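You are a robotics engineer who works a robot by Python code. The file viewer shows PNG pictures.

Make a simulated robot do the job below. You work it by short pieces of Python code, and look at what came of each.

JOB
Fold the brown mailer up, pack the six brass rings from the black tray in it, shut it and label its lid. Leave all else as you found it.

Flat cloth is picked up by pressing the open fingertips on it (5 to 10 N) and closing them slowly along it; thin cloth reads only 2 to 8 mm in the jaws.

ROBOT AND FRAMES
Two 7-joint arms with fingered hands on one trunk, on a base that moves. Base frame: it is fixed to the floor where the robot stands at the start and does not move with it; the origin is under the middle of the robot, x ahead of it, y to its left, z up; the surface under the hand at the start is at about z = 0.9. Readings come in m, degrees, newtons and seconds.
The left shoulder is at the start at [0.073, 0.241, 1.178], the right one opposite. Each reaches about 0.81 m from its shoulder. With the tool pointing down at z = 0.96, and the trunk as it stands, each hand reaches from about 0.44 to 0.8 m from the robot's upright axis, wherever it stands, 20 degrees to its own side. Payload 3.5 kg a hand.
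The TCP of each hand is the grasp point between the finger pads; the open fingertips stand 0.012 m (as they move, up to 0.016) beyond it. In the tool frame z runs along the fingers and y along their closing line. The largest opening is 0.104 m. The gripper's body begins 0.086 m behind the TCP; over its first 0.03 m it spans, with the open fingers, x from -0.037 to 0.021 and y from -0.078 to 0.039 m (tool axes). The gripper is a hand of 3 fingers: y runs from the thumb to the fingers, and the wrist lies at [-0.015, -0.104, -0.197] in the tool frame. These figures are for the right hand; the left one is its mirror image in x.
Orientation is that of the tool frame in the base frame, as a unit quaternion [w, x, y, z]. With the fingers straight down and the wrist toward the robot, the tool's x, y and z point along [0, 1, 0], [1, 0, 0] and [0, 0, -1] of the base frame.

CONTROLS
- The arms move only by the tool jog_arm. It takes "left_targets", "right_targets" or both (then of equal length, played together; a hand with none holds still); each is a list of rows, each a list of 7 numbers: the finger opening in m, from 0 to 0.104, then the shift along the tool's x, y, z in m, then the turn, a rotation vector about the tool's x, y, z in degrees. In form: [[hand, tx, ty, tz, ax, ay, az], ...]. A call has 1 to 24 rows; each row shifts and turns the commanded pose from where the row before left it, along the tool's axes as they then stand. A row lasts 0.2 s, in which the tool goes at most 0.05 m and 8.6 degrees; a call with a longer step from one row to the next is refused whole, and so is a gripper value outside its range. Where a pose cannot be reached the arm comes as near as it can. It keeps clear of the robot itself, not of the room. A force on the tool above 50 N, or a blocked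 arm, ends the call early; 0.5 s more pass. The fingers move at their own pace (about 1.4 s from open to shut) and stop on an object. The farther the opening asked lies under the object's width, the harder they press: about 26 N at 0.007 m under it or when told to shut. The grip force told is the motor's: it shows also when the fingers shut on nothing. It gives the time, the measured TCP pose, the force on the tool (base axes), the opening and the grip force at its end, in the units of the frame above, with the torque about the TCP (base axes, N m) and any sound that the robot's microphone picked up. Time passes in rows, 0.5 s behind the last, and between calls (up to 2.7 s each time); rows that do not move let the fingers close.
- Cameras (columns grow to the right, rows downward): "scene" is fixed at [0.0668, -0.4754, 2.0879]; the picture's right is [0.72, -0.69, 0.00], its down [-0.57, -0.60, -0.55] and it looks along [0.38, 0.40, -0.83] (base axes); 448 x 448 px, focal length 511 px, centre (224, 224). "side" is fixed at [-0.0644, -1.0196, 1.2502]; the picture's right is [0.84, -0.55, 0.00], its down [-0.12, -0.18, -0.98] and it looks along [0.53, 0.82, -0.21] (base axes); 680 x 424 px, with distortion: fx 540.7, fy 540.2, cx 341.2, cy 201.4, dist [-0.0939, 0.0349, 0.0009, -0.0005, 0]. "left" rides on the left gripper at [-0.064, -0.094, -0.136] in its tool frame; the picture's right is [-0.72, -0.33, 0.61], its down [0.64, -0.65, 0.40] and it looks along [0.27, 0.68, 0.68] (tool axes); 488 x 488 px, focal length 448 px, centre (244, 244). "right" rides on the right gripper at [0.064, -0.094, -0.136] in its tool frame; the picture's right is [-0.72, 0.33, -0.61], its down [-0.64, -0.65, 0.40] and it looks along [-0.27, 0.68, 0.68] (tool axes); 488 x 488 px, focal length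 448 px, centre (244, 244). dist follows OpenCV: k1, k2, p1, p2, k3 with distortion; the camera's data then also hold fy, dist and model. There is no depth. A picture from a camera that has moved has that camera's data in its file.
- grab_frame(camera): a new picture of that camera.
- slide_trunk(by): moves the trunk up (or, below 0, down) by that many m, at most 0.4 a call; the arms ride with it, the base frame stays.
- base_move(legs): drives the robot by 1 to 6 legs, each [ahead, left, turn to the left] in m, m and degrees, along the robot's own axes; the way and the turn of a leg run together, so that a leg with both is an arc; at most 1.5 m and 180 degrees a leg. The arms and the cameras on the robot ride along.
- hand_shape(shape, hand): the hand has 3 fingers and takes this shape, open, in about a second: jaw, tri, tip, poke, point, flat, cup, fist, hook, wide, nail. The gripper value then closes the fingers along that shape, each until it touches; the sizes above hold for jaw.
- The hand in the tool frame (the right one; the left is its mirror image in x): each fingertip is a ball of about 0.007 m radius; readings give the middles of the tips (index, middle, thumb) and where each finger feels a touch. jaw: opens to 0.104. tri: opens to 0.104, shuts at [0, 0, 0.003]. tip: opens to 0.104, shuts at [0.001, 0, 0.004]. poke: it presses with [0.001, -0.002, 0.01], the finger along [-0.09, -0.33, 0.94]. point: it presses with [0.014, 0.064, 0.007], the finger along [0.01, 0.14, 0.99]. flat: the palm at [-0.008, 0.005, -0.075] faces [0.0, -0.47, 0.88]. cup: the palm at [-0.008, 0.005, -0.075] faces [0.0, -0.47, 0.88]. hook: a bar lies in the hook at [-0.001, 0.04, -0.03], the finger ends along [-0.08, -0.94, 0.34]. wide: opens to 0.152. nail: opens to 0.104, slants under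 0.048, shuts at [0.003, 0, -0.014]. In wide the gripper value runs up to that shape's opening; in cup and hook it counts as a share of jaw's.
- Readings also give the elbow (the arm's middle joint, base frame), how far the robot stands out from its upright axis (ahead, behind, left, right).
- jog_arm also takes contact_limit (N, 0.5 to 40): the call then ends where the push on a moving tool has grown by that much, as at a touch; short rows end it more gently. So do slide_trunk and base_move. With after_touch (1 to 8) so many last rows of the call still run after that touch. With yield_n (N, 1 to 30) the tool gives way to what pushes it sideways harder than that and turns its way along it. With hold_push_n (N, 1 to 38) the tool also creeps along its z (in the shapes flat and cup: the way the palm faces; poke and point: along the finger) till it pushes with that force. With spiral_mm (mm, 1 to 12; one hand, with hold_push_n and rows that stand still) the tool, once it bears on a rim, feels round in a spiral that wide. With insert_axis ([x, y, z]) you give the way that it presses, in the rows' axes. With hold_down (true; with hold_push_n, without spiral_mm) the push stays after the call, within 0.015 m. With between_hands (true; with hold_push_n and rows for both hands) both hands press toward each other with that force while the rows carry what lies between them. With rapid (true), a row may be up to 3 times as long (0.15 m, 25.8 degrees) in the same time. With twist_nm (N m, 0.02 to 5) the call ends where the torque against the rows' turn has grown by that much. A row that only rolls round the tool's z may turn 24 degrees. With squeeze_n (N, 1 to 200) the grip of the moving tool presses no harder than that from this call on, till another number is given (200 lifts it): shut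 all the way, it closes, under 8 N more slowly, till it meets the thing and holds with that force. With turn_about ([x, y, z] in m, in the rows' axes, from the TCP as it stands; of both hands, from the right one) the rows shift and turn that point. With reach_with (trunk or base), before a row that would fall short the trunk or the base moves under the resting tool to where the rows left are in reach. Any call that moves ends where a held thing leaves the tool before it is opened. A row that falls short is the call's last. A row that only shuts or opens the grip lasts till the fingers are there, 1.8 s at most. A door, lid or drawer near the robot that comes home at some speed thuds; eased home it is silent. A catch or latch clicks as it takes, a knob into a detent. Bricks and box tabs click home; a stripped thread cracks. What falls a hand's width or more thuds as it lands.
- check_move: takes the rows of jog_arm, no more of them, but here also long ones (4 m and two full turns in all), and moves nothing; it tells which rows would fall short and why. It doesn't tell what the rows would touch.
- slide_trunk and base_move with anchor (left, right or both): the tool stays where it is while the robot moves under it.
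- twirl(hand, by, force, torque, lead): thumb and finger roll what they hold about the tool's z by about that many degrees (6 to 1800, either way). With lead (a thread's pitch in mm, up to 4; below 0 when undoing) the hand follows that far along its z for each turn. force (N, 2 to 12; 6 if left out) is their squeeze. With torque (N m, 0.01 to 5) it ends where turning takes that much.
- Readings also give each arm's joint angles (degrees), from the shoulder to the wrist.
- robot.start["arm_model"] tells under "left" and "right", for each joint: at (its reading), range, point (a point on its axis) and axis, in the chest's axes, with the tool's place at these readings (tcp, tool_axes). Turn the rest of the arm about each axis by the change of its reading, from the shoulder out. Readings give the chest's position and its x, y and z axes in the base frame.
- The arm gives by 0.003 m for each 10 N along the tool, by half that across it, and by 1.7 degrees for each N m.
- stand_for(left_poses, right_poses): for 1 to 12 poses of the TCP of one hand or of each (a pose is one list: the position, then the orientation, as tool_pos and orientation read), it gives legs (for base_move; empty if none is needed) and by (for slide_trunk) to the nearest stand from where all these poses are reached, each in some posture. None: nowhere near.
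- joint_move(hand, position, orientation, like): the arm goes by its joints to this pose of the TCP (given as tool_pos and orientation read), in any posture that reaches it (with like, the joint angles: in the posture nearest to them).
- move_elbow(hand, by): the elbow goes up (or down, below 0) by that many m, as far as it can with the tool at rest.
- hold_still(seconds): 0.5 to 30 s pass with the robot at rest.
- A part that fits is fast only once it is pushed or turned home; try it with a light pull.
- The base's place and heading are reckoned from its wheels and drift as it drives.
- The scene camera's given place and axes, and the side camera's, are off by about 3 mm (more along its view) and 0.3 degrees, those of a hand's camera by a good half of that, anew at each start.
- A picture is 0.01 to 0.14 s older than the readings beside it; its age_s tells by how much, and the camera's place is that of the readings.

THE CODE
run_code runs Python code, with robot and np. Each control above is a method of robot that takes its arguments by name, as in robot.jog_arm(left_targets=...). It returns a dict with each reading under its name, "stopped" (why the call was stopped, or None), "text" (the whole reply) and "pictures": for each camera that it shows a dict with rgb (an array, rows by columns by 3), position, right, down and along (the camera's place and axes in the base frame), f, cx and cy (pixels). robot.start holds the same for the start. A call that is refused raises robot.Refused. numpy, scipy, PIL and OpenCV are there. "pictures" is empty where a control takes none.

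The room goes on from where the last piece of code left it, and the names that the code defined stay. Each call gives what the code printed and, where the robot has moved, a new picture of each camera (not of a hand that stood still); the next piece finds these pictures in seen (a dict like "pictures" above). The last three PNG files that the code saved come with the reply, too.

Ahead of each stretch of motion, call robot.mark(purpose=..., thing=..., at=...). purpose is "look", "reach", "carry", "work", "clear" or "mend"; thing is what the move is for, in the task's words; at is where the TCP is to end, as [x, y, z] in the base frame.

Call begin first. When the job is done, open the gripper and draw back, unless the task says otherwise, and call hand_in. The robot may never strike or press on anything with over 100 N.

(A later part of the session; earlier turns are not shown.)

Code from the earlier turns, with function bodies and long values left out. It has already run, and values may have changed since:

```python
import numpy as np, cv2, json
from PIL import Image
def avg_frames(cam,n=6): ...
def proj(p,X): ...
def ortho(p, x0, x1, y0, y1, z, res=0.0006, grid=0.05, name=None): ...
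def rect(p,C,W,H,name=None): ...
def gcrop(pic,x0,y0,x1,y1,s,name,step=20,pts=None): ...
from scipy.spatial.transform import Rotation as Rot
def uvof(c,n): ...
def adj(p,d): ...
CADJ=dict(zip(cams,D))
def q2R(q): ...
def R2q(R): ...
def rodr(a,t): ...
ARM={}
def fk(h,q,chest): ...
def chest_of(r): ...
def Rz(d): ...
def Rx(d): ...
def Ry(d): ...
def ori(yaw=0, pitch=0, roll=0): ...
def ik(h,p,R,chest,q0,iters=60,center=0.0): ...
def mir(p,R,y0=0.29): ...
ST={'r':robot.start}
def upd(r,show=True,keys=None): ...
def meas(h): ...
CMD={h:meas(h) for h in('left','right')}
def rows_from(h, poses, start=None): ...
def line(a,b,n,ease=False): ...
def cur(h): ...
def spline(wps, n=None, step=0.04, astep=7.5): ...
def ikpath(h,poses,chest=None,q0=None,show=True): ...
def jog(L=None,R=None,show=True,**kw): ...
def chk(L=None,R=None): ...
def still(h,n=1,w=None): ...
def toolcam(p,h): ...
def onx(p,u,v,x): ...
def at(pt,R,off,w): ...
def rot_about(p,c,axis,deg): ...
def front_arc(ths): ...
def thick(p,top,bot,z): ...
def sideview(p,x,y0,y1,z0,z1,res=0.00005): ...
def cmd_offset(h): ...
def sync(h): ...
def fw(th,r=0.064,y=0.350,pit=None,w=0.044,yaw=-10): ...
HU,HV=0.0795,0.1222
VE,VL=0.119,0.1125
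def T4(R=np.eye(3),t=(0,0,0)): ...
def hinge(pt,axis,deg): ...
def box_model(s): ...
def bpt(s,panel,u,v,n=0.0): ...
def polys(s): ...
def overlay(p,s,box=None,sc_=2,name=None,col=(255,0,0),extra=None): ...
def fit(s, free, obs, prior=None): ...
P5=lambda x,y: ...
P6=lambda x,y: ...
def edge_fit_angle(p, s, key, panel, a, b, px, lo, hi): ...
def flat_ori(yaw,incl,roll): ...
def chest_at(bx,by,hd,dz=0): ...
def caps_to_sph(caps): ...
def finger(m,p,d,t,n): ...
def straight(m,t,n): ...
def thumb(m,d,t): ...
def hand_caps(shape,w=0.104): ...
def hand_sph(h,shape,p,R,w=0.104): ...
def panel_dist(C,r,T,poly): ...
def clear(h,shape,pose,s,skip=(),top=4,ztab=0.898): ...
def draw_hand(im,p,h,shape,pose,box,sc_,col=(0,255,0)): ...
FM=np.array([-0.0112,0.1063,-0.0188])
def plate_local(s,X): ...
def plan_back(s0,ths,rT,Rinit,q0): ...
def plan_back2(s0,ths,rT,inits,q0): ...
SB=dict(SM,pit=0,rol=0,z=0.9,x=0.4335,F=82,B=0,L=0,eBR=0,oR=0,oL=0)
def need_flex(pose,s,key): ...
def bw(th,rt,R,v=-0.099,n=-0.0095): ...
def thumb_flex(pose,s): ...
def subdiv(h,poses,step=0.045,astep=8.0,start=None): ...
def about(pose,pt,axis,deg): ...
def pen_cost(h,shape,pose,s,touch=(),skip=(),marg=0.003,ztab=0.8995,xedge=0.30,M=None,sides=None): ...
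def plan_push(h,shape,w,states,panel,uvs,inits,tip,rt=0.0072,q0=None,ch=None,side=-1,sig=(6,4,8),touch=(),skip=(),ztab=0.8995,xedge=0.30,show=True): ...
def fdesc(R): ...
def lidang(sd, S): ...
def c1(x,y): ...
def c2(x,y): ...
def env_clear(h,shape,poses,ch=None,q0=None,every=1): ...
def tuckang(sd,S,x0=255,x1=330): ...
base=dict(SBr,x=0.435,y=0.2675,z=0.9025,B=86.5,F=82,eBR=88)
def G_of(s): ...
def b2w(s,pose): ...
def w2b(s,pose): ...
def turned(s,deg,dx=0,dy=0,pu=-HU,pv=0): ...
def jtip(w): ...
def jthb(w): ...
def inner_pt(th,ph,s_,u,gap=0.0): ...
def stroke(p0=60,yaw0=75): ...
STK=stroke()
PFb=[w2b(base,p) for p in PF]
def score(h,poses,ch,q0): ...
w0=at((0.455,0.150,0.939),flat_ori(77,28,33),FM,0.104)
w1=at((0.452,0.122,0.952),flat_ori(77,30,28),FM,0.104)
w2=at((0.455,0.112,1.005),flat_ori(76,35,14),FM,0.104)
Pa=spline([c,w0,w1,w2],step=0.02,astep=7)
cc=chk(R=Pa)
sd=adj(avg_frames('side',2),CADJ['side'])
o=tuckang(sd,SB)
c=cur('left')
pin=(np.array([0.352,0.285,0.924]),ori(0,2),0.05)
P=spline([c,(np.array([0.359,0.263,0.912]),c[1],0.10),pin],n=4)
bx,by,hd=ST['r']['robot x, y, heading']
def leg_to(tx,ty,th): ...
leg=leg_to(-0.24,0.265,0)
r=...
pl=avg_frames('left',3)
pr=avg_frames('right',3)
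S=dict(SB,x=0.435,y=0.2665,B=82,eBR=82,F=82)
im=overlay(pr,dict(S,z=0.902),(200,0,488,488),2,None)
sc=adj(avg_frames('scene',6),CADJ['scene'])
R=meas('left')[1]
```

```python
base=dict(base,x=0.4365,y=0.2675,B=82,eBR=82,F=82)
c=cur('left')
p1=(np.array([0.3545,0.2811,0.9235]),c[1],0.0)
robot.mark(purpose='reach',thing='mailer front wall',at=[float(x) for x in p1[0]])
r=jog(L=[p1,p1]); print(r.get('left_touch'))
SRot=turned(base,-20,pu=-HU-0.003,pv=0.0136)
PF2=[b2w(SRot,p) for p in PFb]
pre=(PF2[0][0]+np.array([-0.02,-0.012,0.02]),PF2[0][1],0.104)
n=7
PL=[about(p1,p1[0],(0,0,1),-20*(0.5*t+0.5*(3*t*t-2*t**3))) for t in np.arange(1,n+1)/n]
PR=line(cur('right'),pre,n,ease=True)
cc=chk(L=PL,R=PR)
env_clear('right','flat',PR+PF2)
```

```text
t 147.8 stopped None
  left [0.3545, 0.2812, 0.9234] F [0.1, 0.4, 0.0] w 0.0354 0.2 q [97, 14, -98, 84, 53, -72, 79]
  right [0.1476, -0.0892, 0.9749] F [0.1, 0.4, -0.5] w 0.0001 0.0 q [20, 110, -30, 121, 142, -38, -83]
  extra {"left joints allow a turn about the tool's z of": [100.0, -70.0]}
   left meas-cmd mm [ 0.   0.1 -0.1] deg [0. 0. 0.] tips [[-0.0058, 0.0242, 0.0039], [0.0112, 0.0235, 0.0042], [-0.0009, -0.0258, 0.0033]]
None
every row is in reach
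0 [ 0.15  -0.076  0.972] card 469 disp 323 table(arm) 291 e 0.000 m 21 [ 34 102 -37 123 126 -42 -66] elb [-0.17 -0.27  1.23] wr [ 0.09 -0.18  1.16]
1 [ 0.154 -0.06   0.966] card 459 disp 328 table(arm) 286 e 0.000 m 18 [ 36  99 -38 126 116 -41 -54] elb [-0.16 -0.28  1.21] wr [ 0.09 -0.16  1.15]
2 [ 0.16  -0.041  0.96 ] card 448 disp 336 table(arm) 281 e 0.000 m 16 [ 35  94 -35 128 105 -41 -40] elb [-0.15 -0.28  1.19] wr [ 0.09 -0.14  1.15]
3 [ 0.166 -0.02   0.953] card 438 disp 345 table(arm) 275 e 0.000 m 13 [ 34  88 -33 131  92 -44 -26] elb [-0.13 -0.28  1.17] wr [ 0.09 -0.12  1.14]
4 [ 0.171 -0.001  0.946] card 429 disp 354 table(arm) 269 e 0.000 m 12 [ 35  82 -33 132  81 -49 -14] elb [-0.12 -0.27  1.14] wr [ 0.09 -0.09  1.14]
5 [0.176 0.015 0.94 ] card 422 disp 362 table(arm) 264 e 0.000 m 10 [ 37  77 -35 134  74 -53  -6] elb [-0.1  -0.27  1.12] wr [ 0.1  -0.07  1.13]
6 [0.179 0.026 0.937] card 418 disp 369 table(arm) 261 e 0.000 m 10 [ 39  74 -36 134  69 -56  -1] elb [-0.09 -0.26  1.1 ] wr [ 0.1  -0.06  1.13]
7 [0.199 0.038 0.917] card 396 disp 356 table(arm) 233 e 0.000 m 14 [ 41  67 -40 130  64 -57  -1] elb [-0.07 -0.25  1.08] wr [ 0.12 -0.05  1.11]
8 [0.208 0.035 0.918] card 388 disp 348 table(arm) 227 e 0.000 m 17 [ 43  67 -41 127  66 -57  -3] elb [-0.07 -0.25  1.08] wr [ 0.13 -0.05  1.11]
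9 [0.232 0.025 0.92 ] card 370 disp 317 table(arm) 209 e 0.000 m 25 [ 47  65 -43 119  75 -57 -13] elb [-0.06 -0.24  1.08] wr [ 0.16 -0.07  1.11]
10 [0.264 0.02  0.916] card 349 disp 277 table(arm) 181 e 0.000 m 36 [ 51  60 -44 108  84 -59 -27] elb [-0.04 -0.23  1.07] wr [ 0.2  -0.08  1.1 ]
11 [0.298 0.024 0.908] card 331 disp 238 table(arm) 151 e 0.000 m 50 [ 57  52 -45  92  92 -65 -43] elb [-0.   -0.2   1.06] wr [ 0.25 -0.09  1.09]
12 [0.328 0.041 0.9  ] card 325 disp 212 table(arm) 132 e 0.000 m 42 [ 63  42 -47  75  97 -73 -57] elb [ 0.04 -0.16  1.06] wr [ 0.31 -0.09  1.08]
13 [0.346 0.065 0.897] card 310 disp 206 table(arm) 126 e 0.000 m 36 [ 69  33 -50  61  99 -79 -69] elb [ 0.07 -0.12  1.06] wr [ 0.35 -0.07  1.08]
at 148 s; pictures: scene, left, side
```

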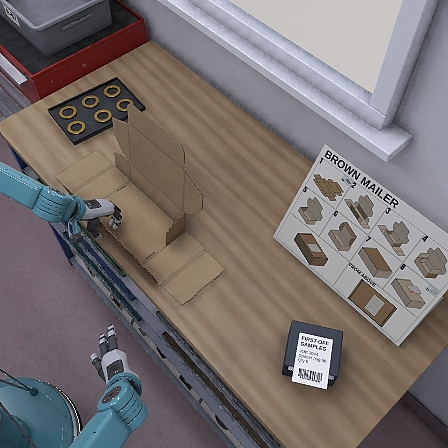

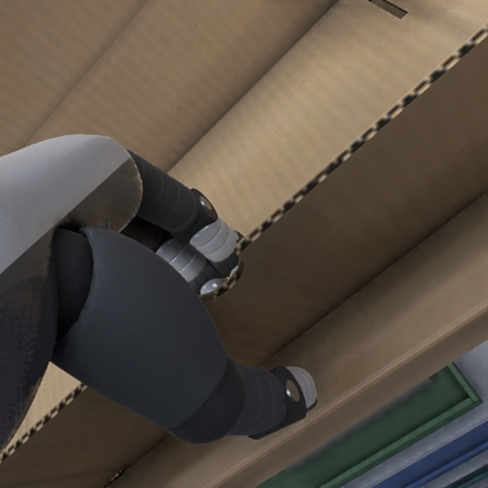

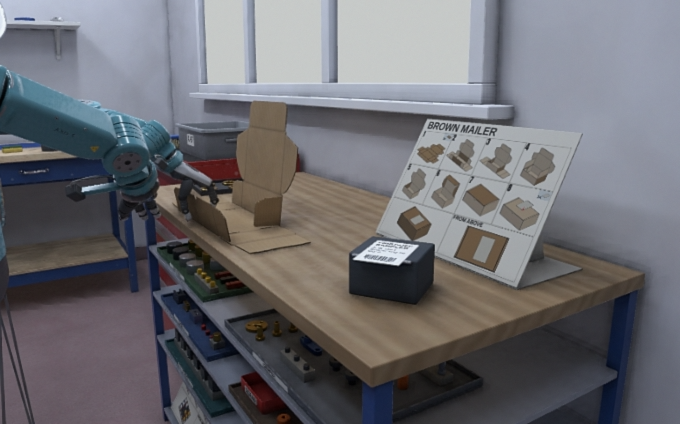

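```python
g=robot.grab_frame(camera='left'); print({k:v for k,v in g.items() if 'left' in k and ('width' in k or 'force' in k or 'touch' in k)}, g.get('time_s'))
PL2=[p1]*3+PL; PR=line(cur('right'),pre,len(PL2),ease=True)
robot.mark(purpose='carry',thing='mailer',at=[float(x) for x in PL[-1][0]])
r=jog(L=PL2,R=PR); print(r.get('left_touch'))
sc=adj(avg_frames('scene',3),CADJ['scene'])
overlay(sc,dict(SRot,z=0.9),(40,80,260,320),4,'a.png'); overlay(avg_frames('right',2),SRot,None,2,'b.png')
```

```text
{} None
t 152.1 stopped None
  left [0.3547, 0.2814, 0.9246] F [0.9, 0.3, -0.2] w 0.0008 26.1 q [96, 19, -97, 86, 58, -60, 58]
  right [0.1795, 0.0253, 0.937] F [-0.7, -1.0, 0.0] w 0.0001 0.0 q [-24, 140, 0, 134, 144, 12, -47]
  extra {'left_touch': [[-0.0068, 0.002, 0.0032], [0.0079, -0.002, 0.004], [-0.0008, -0.0037, 0.0026]], "left joints allow a turn about the tool's z of": [80.0, -90.0], "right joints allow a turn about the tool's z of": [20.0, -170.0]}
   left meas-cmd mm [0.2 0.3 1.1] deg [-0.  -0.2  0.4] tips [[-0.0054, 0.006, 0.0036], [0.0089, 0.0026, 0.0029], [-0.0022, -0.0075, 0.0023]]
   right meas-cmd mm [ 0.6 -0.9  0.5] deg [-0.1 -0.3  0.3] tips [[0.012, 0.0951, -0.0247], [-0.0105, 0.1055, -0.0193], [0.0405, 0.056, -0.0473]]
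[[-0.0068, 0.002, 0.0032], [0.0079, -0.002, 0.004], [-0.0008, -0.0037, 0.0026]]
at 152 s; pictures: scene, right, left, side, a.png, b.png
```

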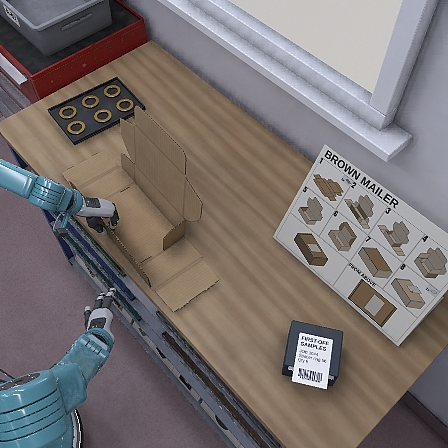

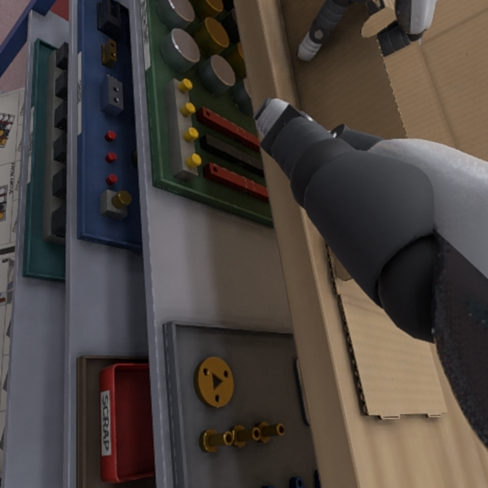

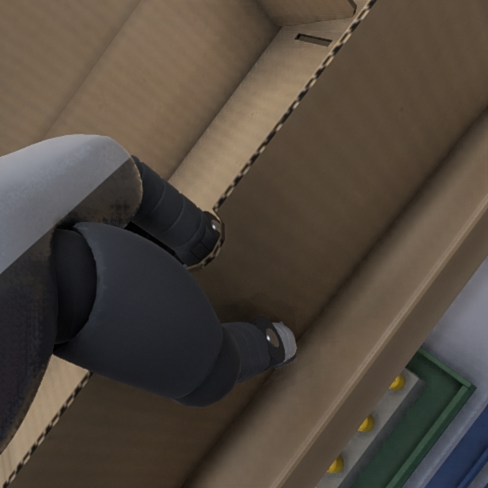

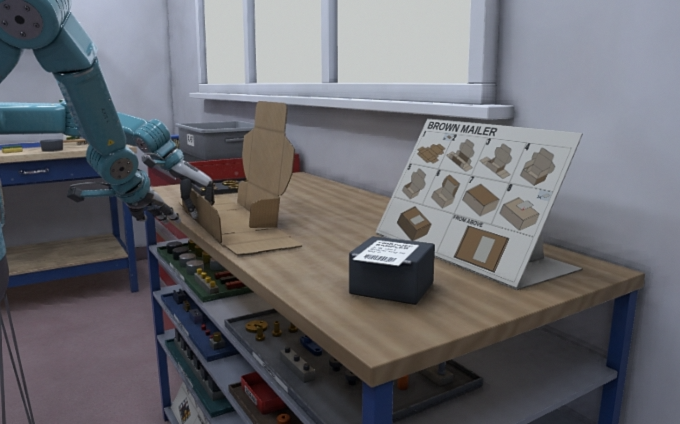

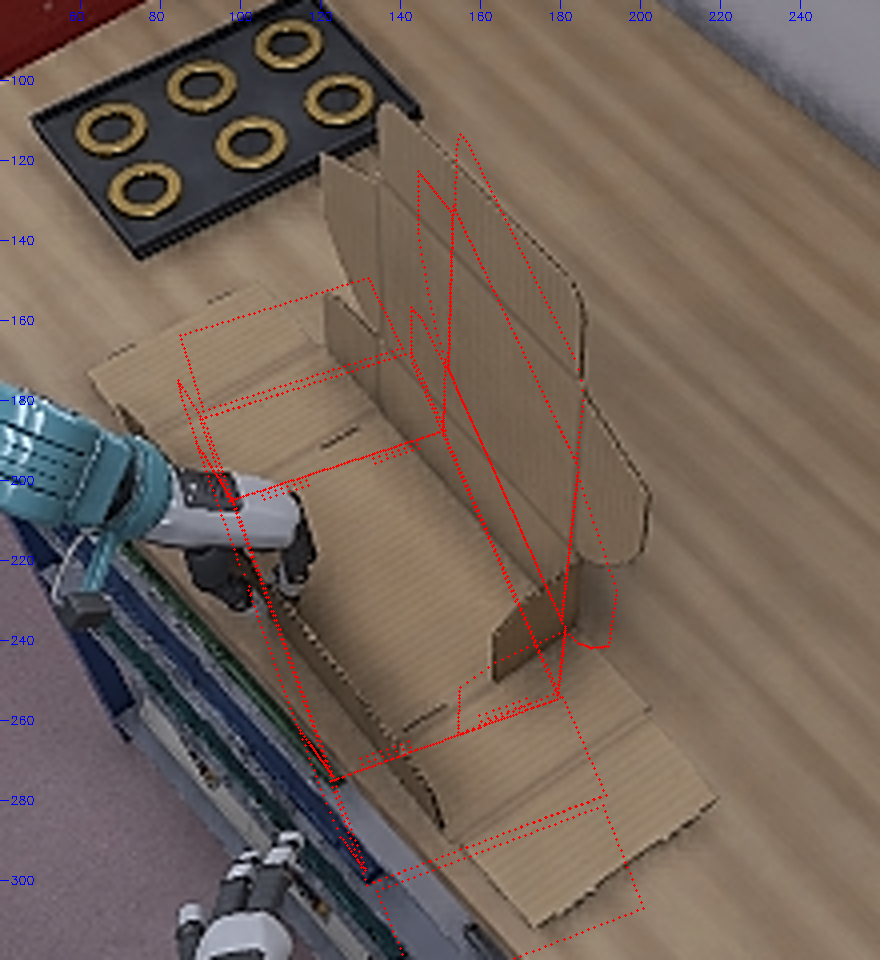

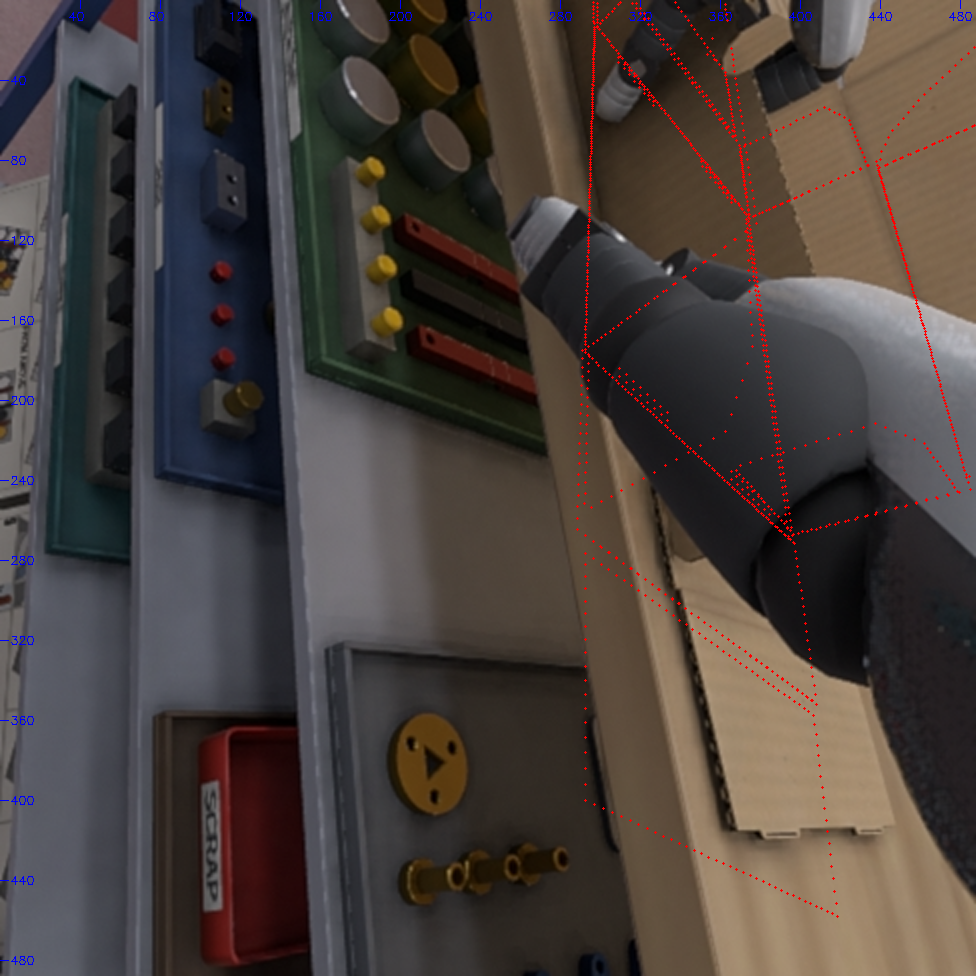

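```python
c=cur('left'); n=5
PL=[about(c,c[0],(0,0,1),-15*(0.5*t+0.5*(3*t*t-2*t**3))) for t in np.arange(1,n+1)/n]
cc=chk(L=PL)
robot.mark(purpose='carry',thing='mailer',at=[float(x) for x in PL[-1][0]])
r=jog(L=PL); print(r.get('left_touch'), r['right_elbow'])
sc=adj(avg_frames('scene',3),CADJ['scene'])
overlay(sc,dict(SRot,z=0.9),(40,80,260,340),4,'a.png')
```

```text
every row is in reach
t 153.5 stopped None
  left [0.3555, 0.2829, 0.9242] F [1.0, 0.1, -0.7] w 0.0009 25.3 q [96, 21, -97, 83, 68, -51, 36]
  right [0.1796, 0.0252, 0.9371] F [0.4, 0.0, 0.5] w 0.0001 0.0 q [-24, 140, 0, 134, 144, 12, -47]
  extra {'left_touch': [[-0.0064, 0.0021, 0.0032], [0.0074, -0.0009, 0.0027], [-0.0002, -0.0019, 0.0024]], "left joints allow a turn about the tool's z of": [70.0, -110.0]}
   left meas-cmd mm [1.  1.8 0.7] deg [ 0.  -0.1 -0.1] tips [[-0.0044, 0.0058, 0.003], [0.0089, 0.0026, 0.0029], [-0.0022, -0.0075, 0.0023]]
[[-0.0064, 0.0021, 0.0032], [0.0074, -0.0009, 0.0027], [-0.0002, -0.0019, 0.0024]] [-0.0139, -0.1677, 1.361]
at 154 s; pictures: scene, left, side, a.png
```

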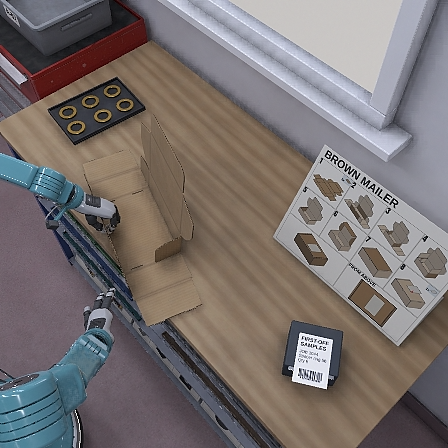

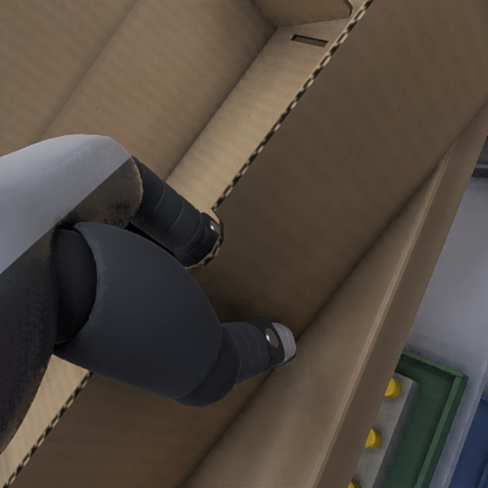

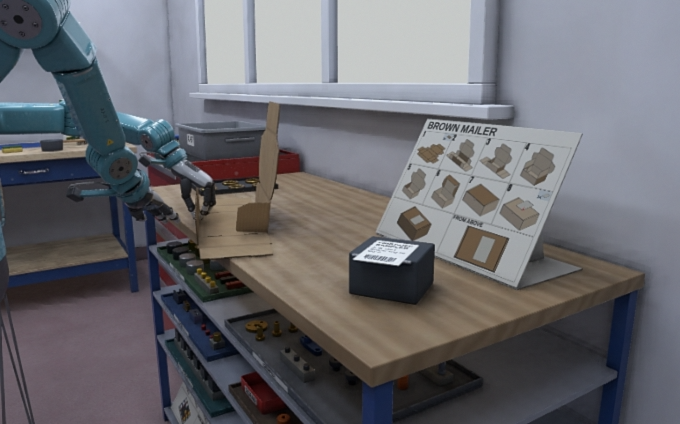

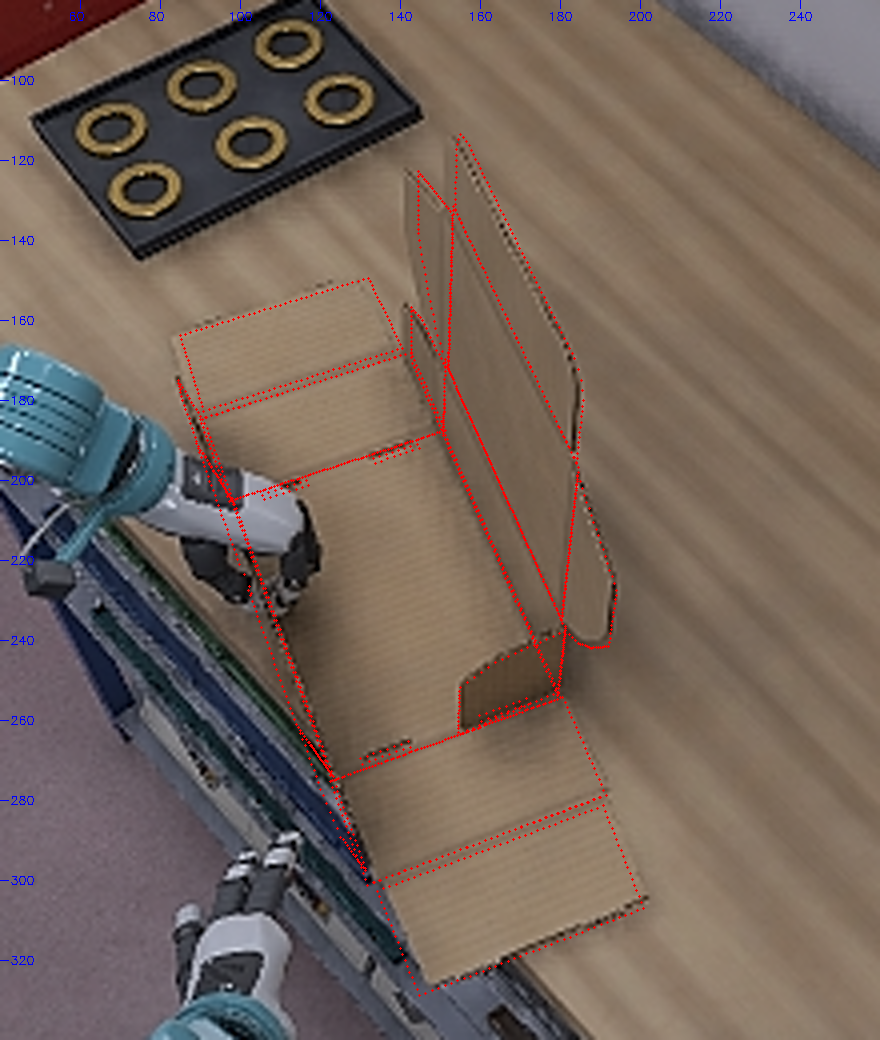

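```python
c=cur('left')
SL=dict(SRot,x=SRot['x']-0.001,y=SRot['y']+0.001,z=0.899,yaw=-19.8)
hold=b2w(SL,(np.array([-0.066,0.025,0.018]),ori(0,-4),0.104))
PL=[(c[0],c[1],0.104)]*2+[(p[0],p[1],0.104) for p in line(c,(hold[0]+[0,0,0.004],hold[1],0.104),4,ease=True)]+[hold]*2
print(np.round(hold[0],4)); cc=chk(L=PL); print([k for k in cc.keys()])
robot.mark(purpose='reach',thing='mailer floor',at=[float(x) for x in hold[0]])
r=jog(L=PL)
```

```text
[0.372  0.2871 0.917 ]
every row is in reach
['stopped', 'text', 'every row is in reach', 'left fingertips at the last pose, as now bent (base frame)', 'pictures']
t 160.3 stopped None
  left [0.3728, 0.2867, 0.9189] F [0.0, -0.3, 1.7] w 0.0987 0.1 q [96, 16, -97, 77, 64, -58, 50]
  right [0.1795, 0.0251, 0.9371] F [-0.5, -0.8, 0.4] w 0.0001 0.1 q [-24, 140, 0, 134, 144, 12, -47]
  extra {'left_touch': [None, [0.0089, 0.0605, 0.0117], None], "left joints allow a turn about the tool's z of": [70.0, -80.0]}
   left meas-cmd mm [ 0.8 -0.4  1.9] deg [ 0.1 -0.2 -0.1] tips [[-0.0056, 0.0573, 0.0036], [0.0116, 0.0593, 0.0039], [0.0, -0.0603, 0.0013]]
at 160 s; pictures: scene, left, side
```

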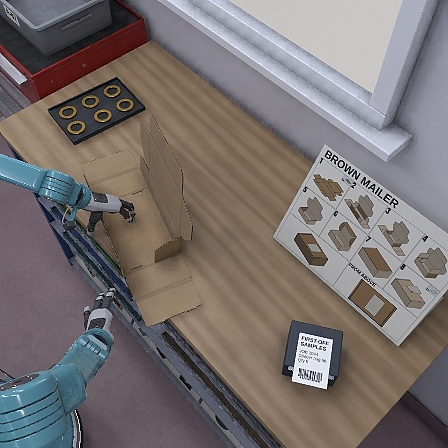

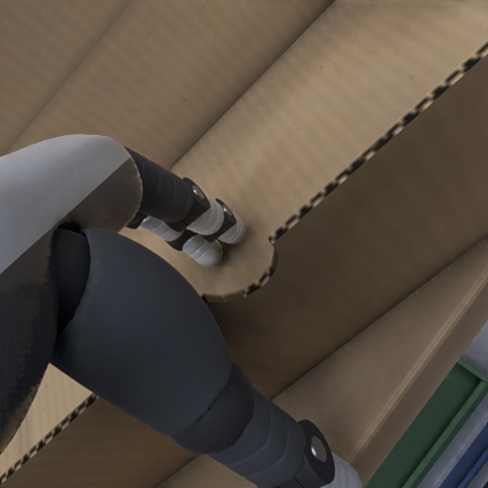

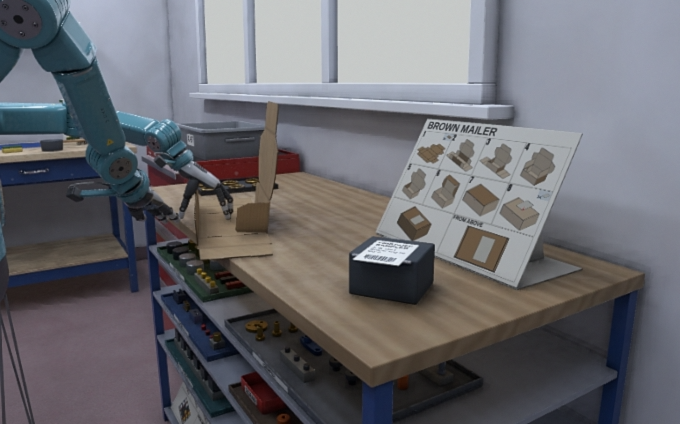

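```python
robot.mark(purpose='work',thing='mailer floor',at=[float(x) for x in hold[0]])
LHOLD_R=CMD['left'][1].copy()
r=jog(L=still('left',4),hold_push_n=22,hold_down=True); CMD['left']=(CMD['left'][0],LHOLD_R)
pr=avg_frames('right',4); sc=adj(avg_frames('scene',6),CADJ['scene']); sd=adj(avg_frames('side',6),CADJ['side'])
SR=dict(SL,z=0.9025,F=84,B=83)
overlay(pr,SR,(240,0,488,488),2,'a.png'); overlay(sc,dict(SR,z=0.9),(70,130,220,340),5,'b.png'); overlay(sd,dict(SR,z=0.9),(160,160,300,275),7,'c.png')
```

```text
t 161.6 stopped None
  left [0.3728, 0.2872, 0.9163] F [-5.1, 3.2, 18.3] w 0.0973 0.0 q [95, 17, -97, 79, 61, -57, 53]
  right [0.1777, 0.0257, 0.9381] F [-0.3, 0.8, 0.3] w 0.0001 0.0 q [-24, 140, 0, 134, 144, 12, -47]
  extra {'left_mean force': [-2.99, 1.32, 14.12], 'left_still pressing with': 22, 'left_touch': [None, [0.0083, 0.0603, 0.0109], None], 'right_mean force': [0.02, 0.01, -0.08], "left joints allow a turn about the tool's z of": [70.0, -80.0]}
   left meas-cmd mm [ 0.8  0.1 -0.7] deg [-0.7 -2.5 -0.2] tips [[-0.0056, 0.0573, 0.0036], [0.0111, 0.0581, 0.0029], [0.0, -0.0603, 0.0013]]
   (cmd reset to measured)
at 162 s; pictures: scene, side, a.png, b.png, c.png
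```

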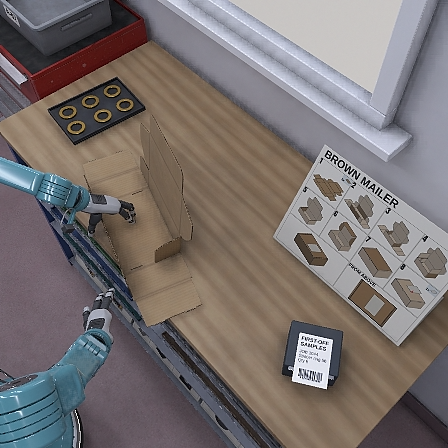

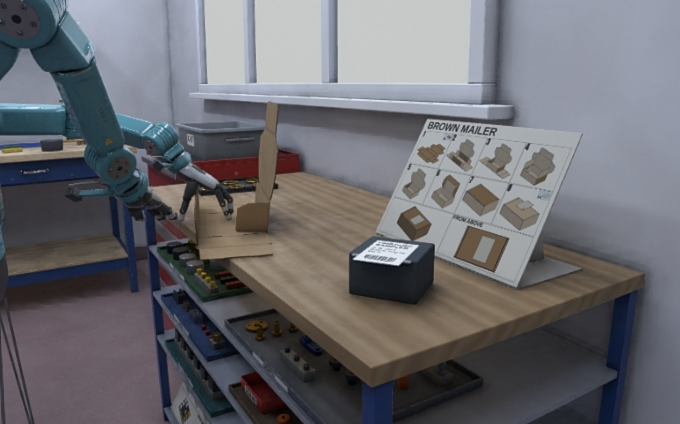

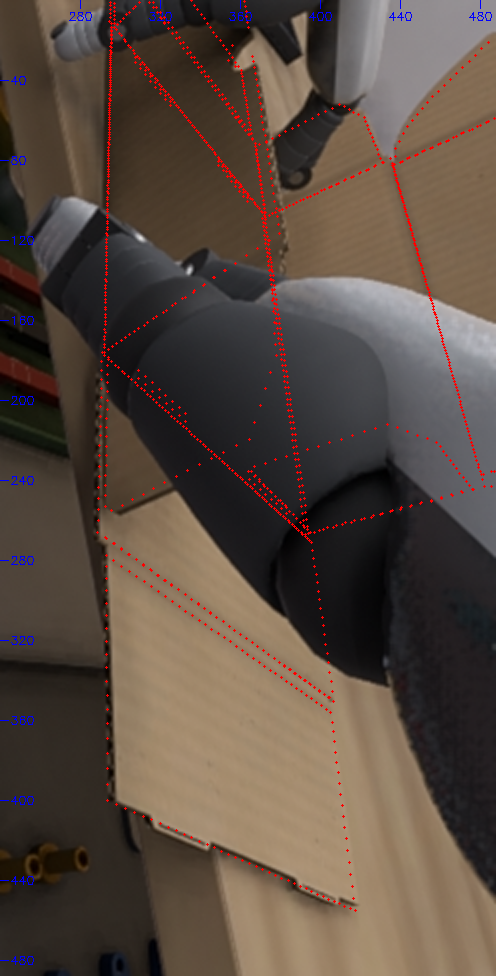

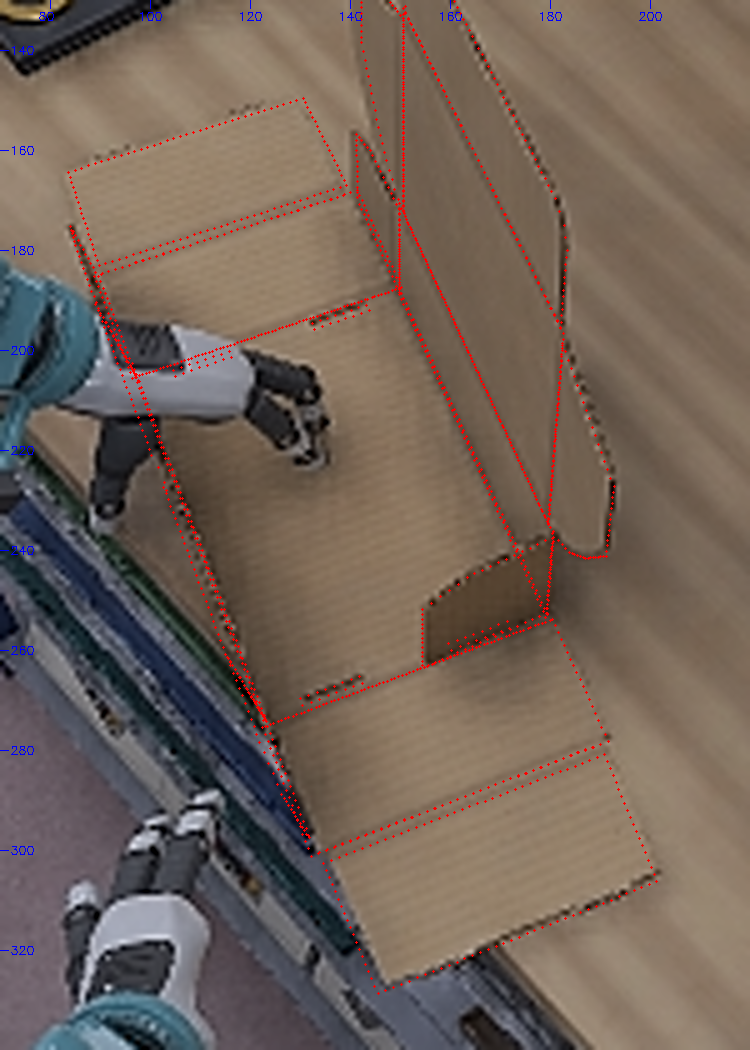

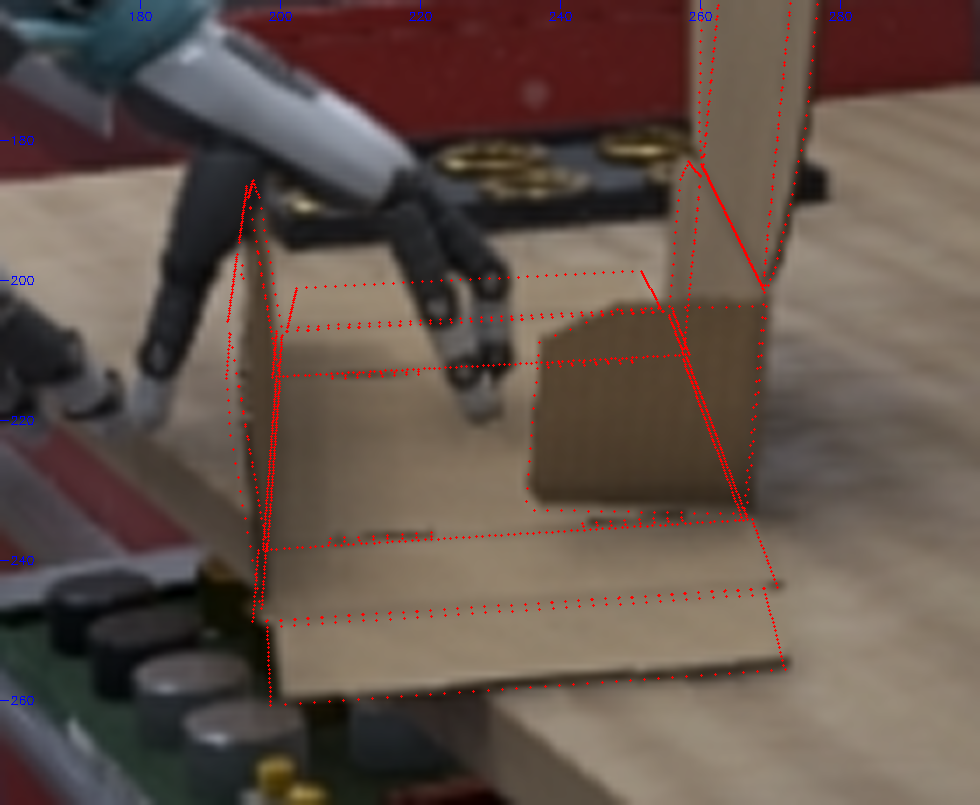

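```python
SR=dict(SR,x=SR['x']+0.001,y=SR['y']+0.0005,F=88,B=83,eBR=82,eFR=0)
sq=[(88,0,0.036,0.054,0.010),(88,0,0.036,0.054,0),(88,22,0.036,0.054,0),(90,45,0.035,0.054,0),(90,72,0.032,0.055,0),(89,100,0.027,0.057,0),(87,130,0.025,0.058,0)]
ini=[flat_ori(y,i,r) for y,i,r in [(52,36,10),(52,36,10),(55,36,8),(60,35,6),(67,34,3),(76,33,0),(85,32,0)]]
PF=plan_push('right','flat',0.104,[dict(SR,F=b,eFR=a) for b,a,*_ in sq],'eFR',[(-HU-h,-(VE+p),g) for b,a,h,p,g in sq],ini,FM,ztab=0.902,sig=(4,3,6),q0=[41,67,-40,130,64,-57,-1])
Pb=spline([cur('right')]+PF,step=0.016,astep=6); print(len(Pb))
out1=b2w(SR,at((-0.03,-0.15,0.035),flat_ori(100,32,0),FM,0.104))
cc=chk(R=Pb+[out1]+[(b2w(SR,p)[0],b2w(SR,p)[1],0.104) for p in STK[:1]])
cc=chk(R=[PF[0],PF[3],PF[-1],out1]+[(b2w(SR,p)[0],b2w(SR,p)[1],0.104) for p in STK])
```

```text
c 0.0 dx [0. 0. 0.] rot 0 p [0.213 0.028 0.91 ] e 0.000 m 21 [ 44  67 -44 123  74 -54 -15] [(10, 'eFR', 'm3'), (31, 'oR', 'm3'), (43, 'sR', 'm3')]
c 0.0 dx [0. 0. 0.] rot 0 p [0.222 0.024 0.91 ] e 0.000 m 24 [ 47  67 -45 120  75 -54 -17] [(0, 'eFR', 'm3'), (28, 'oR', 'm3'), (40, 'sR', 'm3')]
c 0.0 dx [0. 0. 0.] rot 0 p [0.244 0.016 0.911] e 0.000 m 31 [ 51  64 -47 113  82 -56 -25] [(0, 'eFR', 'm3'), (28, 'oR', 'm3'), (33, 'table', 'm3')]
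c 0.0 dx [0. 0. 0.] rot 0 p [0.272 0.015 0.908] e 0.000 m 42 [ 54  59 -47 102  88 -59 -36] [(0, 'eFR', 'm3'), (27, 'oR', 'm3'), (31, 'table', 'm3')]
c 0.0 dx [0. 0. 0.] rot 0 p [0.303 0.023 0.903] e 0.000 m 49 [ 58  50 -47  89  93 -66 -47] [(0, 'eFR', 'm3'), (24, 'oR', 'm3'), (28, 'table', 'm3')]
c 0.0 dx [0. 0. 0.] rot 0 p [0.33  0.041 0.898] e 0.000 m 42 [ 64  41 -48  73  97 -73 -59] [(0, 'eFR', 'm3'), (20, 'floor', 'm3'), (20, 'oR', 'm3')]
c 0.0 dx [-0. -0.  0.] rot 0 p [0.348 0.068 0.895] e 0.000 m 36 [ 70  32 -50  58 100 -79 -71] [(0, 'eFR', 'i3'), (19, 'floor', 'm3'), (21, 'eBR', 'm1')]
13
right hand would fall short: row 11, 12, 13, 14, 15 (row 11: joint 1, 5 at its end (1 is at the shoulder); short by 0.011 m and 3.0 degrees; another posture of the arm reaches the last pose; with reach_with the robot looks for a place from which the rows are in reach)
right hand would fall short: row 3, 4, 5, 6, 7, 8, 9, 10, 11, 12, 13, 14 (row 3: joint 1, 5 at its end (1 is at the shoulder); short by 0.035 m and 9.0 degrees; another posture of the arm reaches the last pose; with reach_with the robot looks for a place from which the rows are in reach)
at 162 s; pictures: scene, side
```

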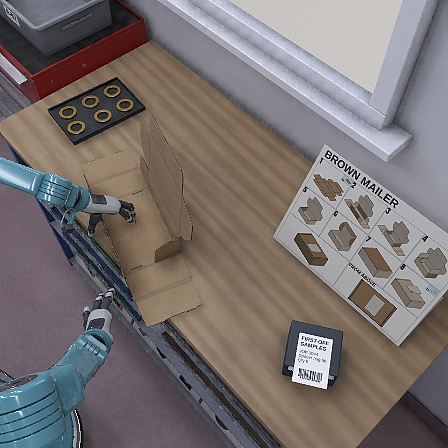

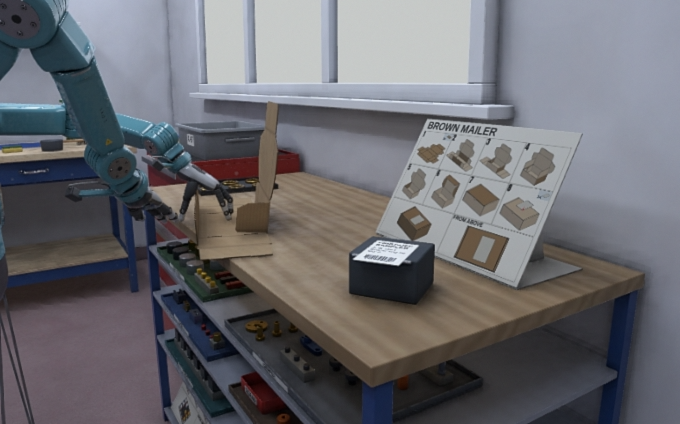

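```python
ch=chest_of(ST['r']); q=np.array(ST['r']['right_joint angles'],float); p0,R0=fk('right',q,ch)[:2]
def nullstep(h,q,ch,sgn_prev=None):
    pp,RR,pts,axs=fk(h,q,ch); J=np.vstack([np.cross(axs,pp-pts).T,0.3*axs.T]); n=np.linalg.svd(J)[2][-1]
    if sgn_prev is None:
        e=fk(h,q+n*1,ch)[2][3]-pts[3]
        if e[2]>0:n=-n
    elif n@sgn_prev<0:n=-n
    return n
n=None
A=ARM['right']; rng0=A['rng'].copy(); A['rng']=rng0+np.array([-90,90])
for i in range(60):
    n=nullstep('right',q,ch,n); q=ik('right',p0,R0,ch,q+n*6,10)[0]
    if i%4==0: print(np.round(q).astype(int),np.round(fk('right',q,ch)[2][3],3))
A['rng']=rng0
qa=np.array(ST['r']['right_joint angles'],float); qb=ik('right',PF[0][0],PF[0][1],ch,[44,67,-44,123,74,-54,-15],40,0.2)[0]
for t in np.linspace(0,1,9):
    pp,RR,pts,_=fk('right',qa+(qb-qa)*t,ch); print(np.round(pp+RR@FM,3),clear('right','flat',(pp,RR,0.104),SR,top=2))
```

```text
[-24 140   0 134 147  11 -52] [-0.019 -0.173  1.357]
[-24 136   2 134 163  10 -69] [-0.024 -0.185  1.348]
[-25 134   3 134 180   9 -87] [-0.029 -0.195  1.339]
[ -25  131    5  134  196   10 -104] [-0.034 -0.204  1.331]
[ -25  128    7  134  212   11 -121] [-0.039 -0.214  1.32 ]
[ -26  123   10  134  227   14 -139] [-0.047 -0.227  1.303]
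[ -30  116   17  134  240   21 -155] [-0.058 -0.245  1.272]
[ -39  108   30  134  246   29 -165] [-0.071 -0.26   1.233]
[ -54  103   47  134  248   35 -170] [-0.079 -0.266  1.204]
[ -69  101   65  134  249   39 -172] [-0.083 -0.268  1.185]
[ -85  100   82  134  249   42 -174] [-0.087 -0.269  1.17 ]
[-102  100   99  134  249   45 -176] [-0.089 -0.269  1.156]
[-118  101  117  134  249   48 -177] [-0.092 -0.268  1.141]
[-133  103  134  134  249   52 -179] [-0.095 -0.266  1.121]
[-148  109  151  134  248   58 -183] [-0.099 -0.259  1.089]
[0.248 0.102 0.965] [(31, 'eFR', 'm3'), (67, 'oR', 'm3')]
[0.25  0.069 0.985] [(38, 'eFR', 'm3'), (81, 'iR', 'm3')]
[0.246 0.044 0.994] [(58, 'eFR', 'm3'), (88, 'iR', 'm3')]
[0.241 0.029 0.992] [(70, 'eFR', 'm3'), (87, 'iR', 'm3')]
[0.238 0.026 0.983] [(71, 'eFR', 'm3'), (78, 'iR', 'm3')]
[0.239 0.034 0.969] [(61, 'eFR', 'm3'), (66, 'iR', 'm3')]
[0.246 0.053 0.954] [(43, 'eFR', 'm3'), (53, 'iR', 'm3')]
[0.258 0.08  0.942] [(20, 'eFR', 'm3'), (39, 'oR', 'm3')]
[0.275 0.113 0.937] [(10, 'eFR', 'm3'), (31, 'oR', 'm3')]
at 162 s; pictures: none, as the robot has not moved
```

```python
def jmove(h,pose,like=None,show=True):
    kw=dict(hand=h,position=[float(x) for x in pose[0]],orientation=[float(x) for x in R2q(pose[1])])
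    if like is not None: kw['like']=[float(x) for x in like]
    r=upd(robot.joint_move(**kw),show); CMD[h]=(np.array(pose[0],float),pose[1]); p,Rm=meas(h)
    d=p-pose[0]; print('  jm err',np.round(d*1000,1),np.round(np.degrees(Rot.from_matrix(Rm@pose[1].T).as_rotvec()),1))
    if r['stopped'] or np.linalg.norm(d)>0.006: CMD[h]=(p,Rm)
    sync(h); return r
st=(PF[0][0]+np.array([-0.006,0.0,0.0]),PF[0][1],0.104)
robot.mark(purpose='reach',thing='mailer front right ear',at=[float(x) for x in st[0]])
r=jmove('right',st,like=qb)
Pb=spline([cur('right')]+PF[1:],step=0.016,astep=6); print(len(Pb))
cc=chk(R=Pb)
if 'every row is in reach' in cc['text'] and not r['stopped'] and r.get('left_still pressing with'):
    robot.mark(purpose='work',thing='mailer front right ear',at=[float(x) for x in PF[-1][0]])
    r=jog(R=Pb); print(r.get('right_touch'))
    sc=adj(avg_frames('scene',3),CADJ['scene'])
    S=dict(SR,F=87,eFR=128); overlay(sc,dict(S,z=0.9),(90,200,210,320),8,'b.png'); overlay(avg_frames('right',2),S,None,2,'c.png')
```

```text
t 165.4 stopped None
  left [0.3741, 0.2862, 0.915] F [-3.3, 2.8, 21.9] w 0.0988 0.1 q [95, 17, -97, 79, 59, -56, 53]
  right [0.2082, 0.0286, 0.9095] F [0.1, 0.5, 0.1] w 0.0001 0.1 q [42, 68, -42, 124, 73, -54, -14]
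  extra {'left_still pressing with': 22, 'left_touch': [None, [0.0086, 0.0646, 0.0116], None]}
  jm err [ 1.6  1.  -0.4] [ 0.  -0.1  0.1]
11
every row is in reach
t 167.9 stopped None
  left [0.375, 0.2857, 0.9138] F [-1.1, 1.5, 22.6] w 0.0988 0.0 q [95, 17, -97, 79, 59, -56, 53]
  right [0.3485, 0.0692, 0.8959] F [1.1, -1.1, -0.5] w 0.0962 0.0 q [68, 31, -47, 58, 97, -81, -71]
  extra {'left_still pressing with': 22, 'left_touch': [None, [0.0088, 0.0619, 0.0111], [-0.0097, -0.0225, -0.0646]], 'right_touch': [[0.0168, 0.1038, -0.0219], None, None], "right joints allow a turn about the tool's z of": [210.0, -30.0]}
   right meas-cmd mm [0.6 1.4 0.5] deg [0.  0.2 0.1] tips [[0.0105, 0.0942, -0.023], [-0.0105, 0.1046, -0.0174], [0.0405, 0.056, -0.0473]]
[[0.0168, 0.1038, -0.0219], None, None]
at 168 s; pictures: scene, right, side, b.png, c.png
```

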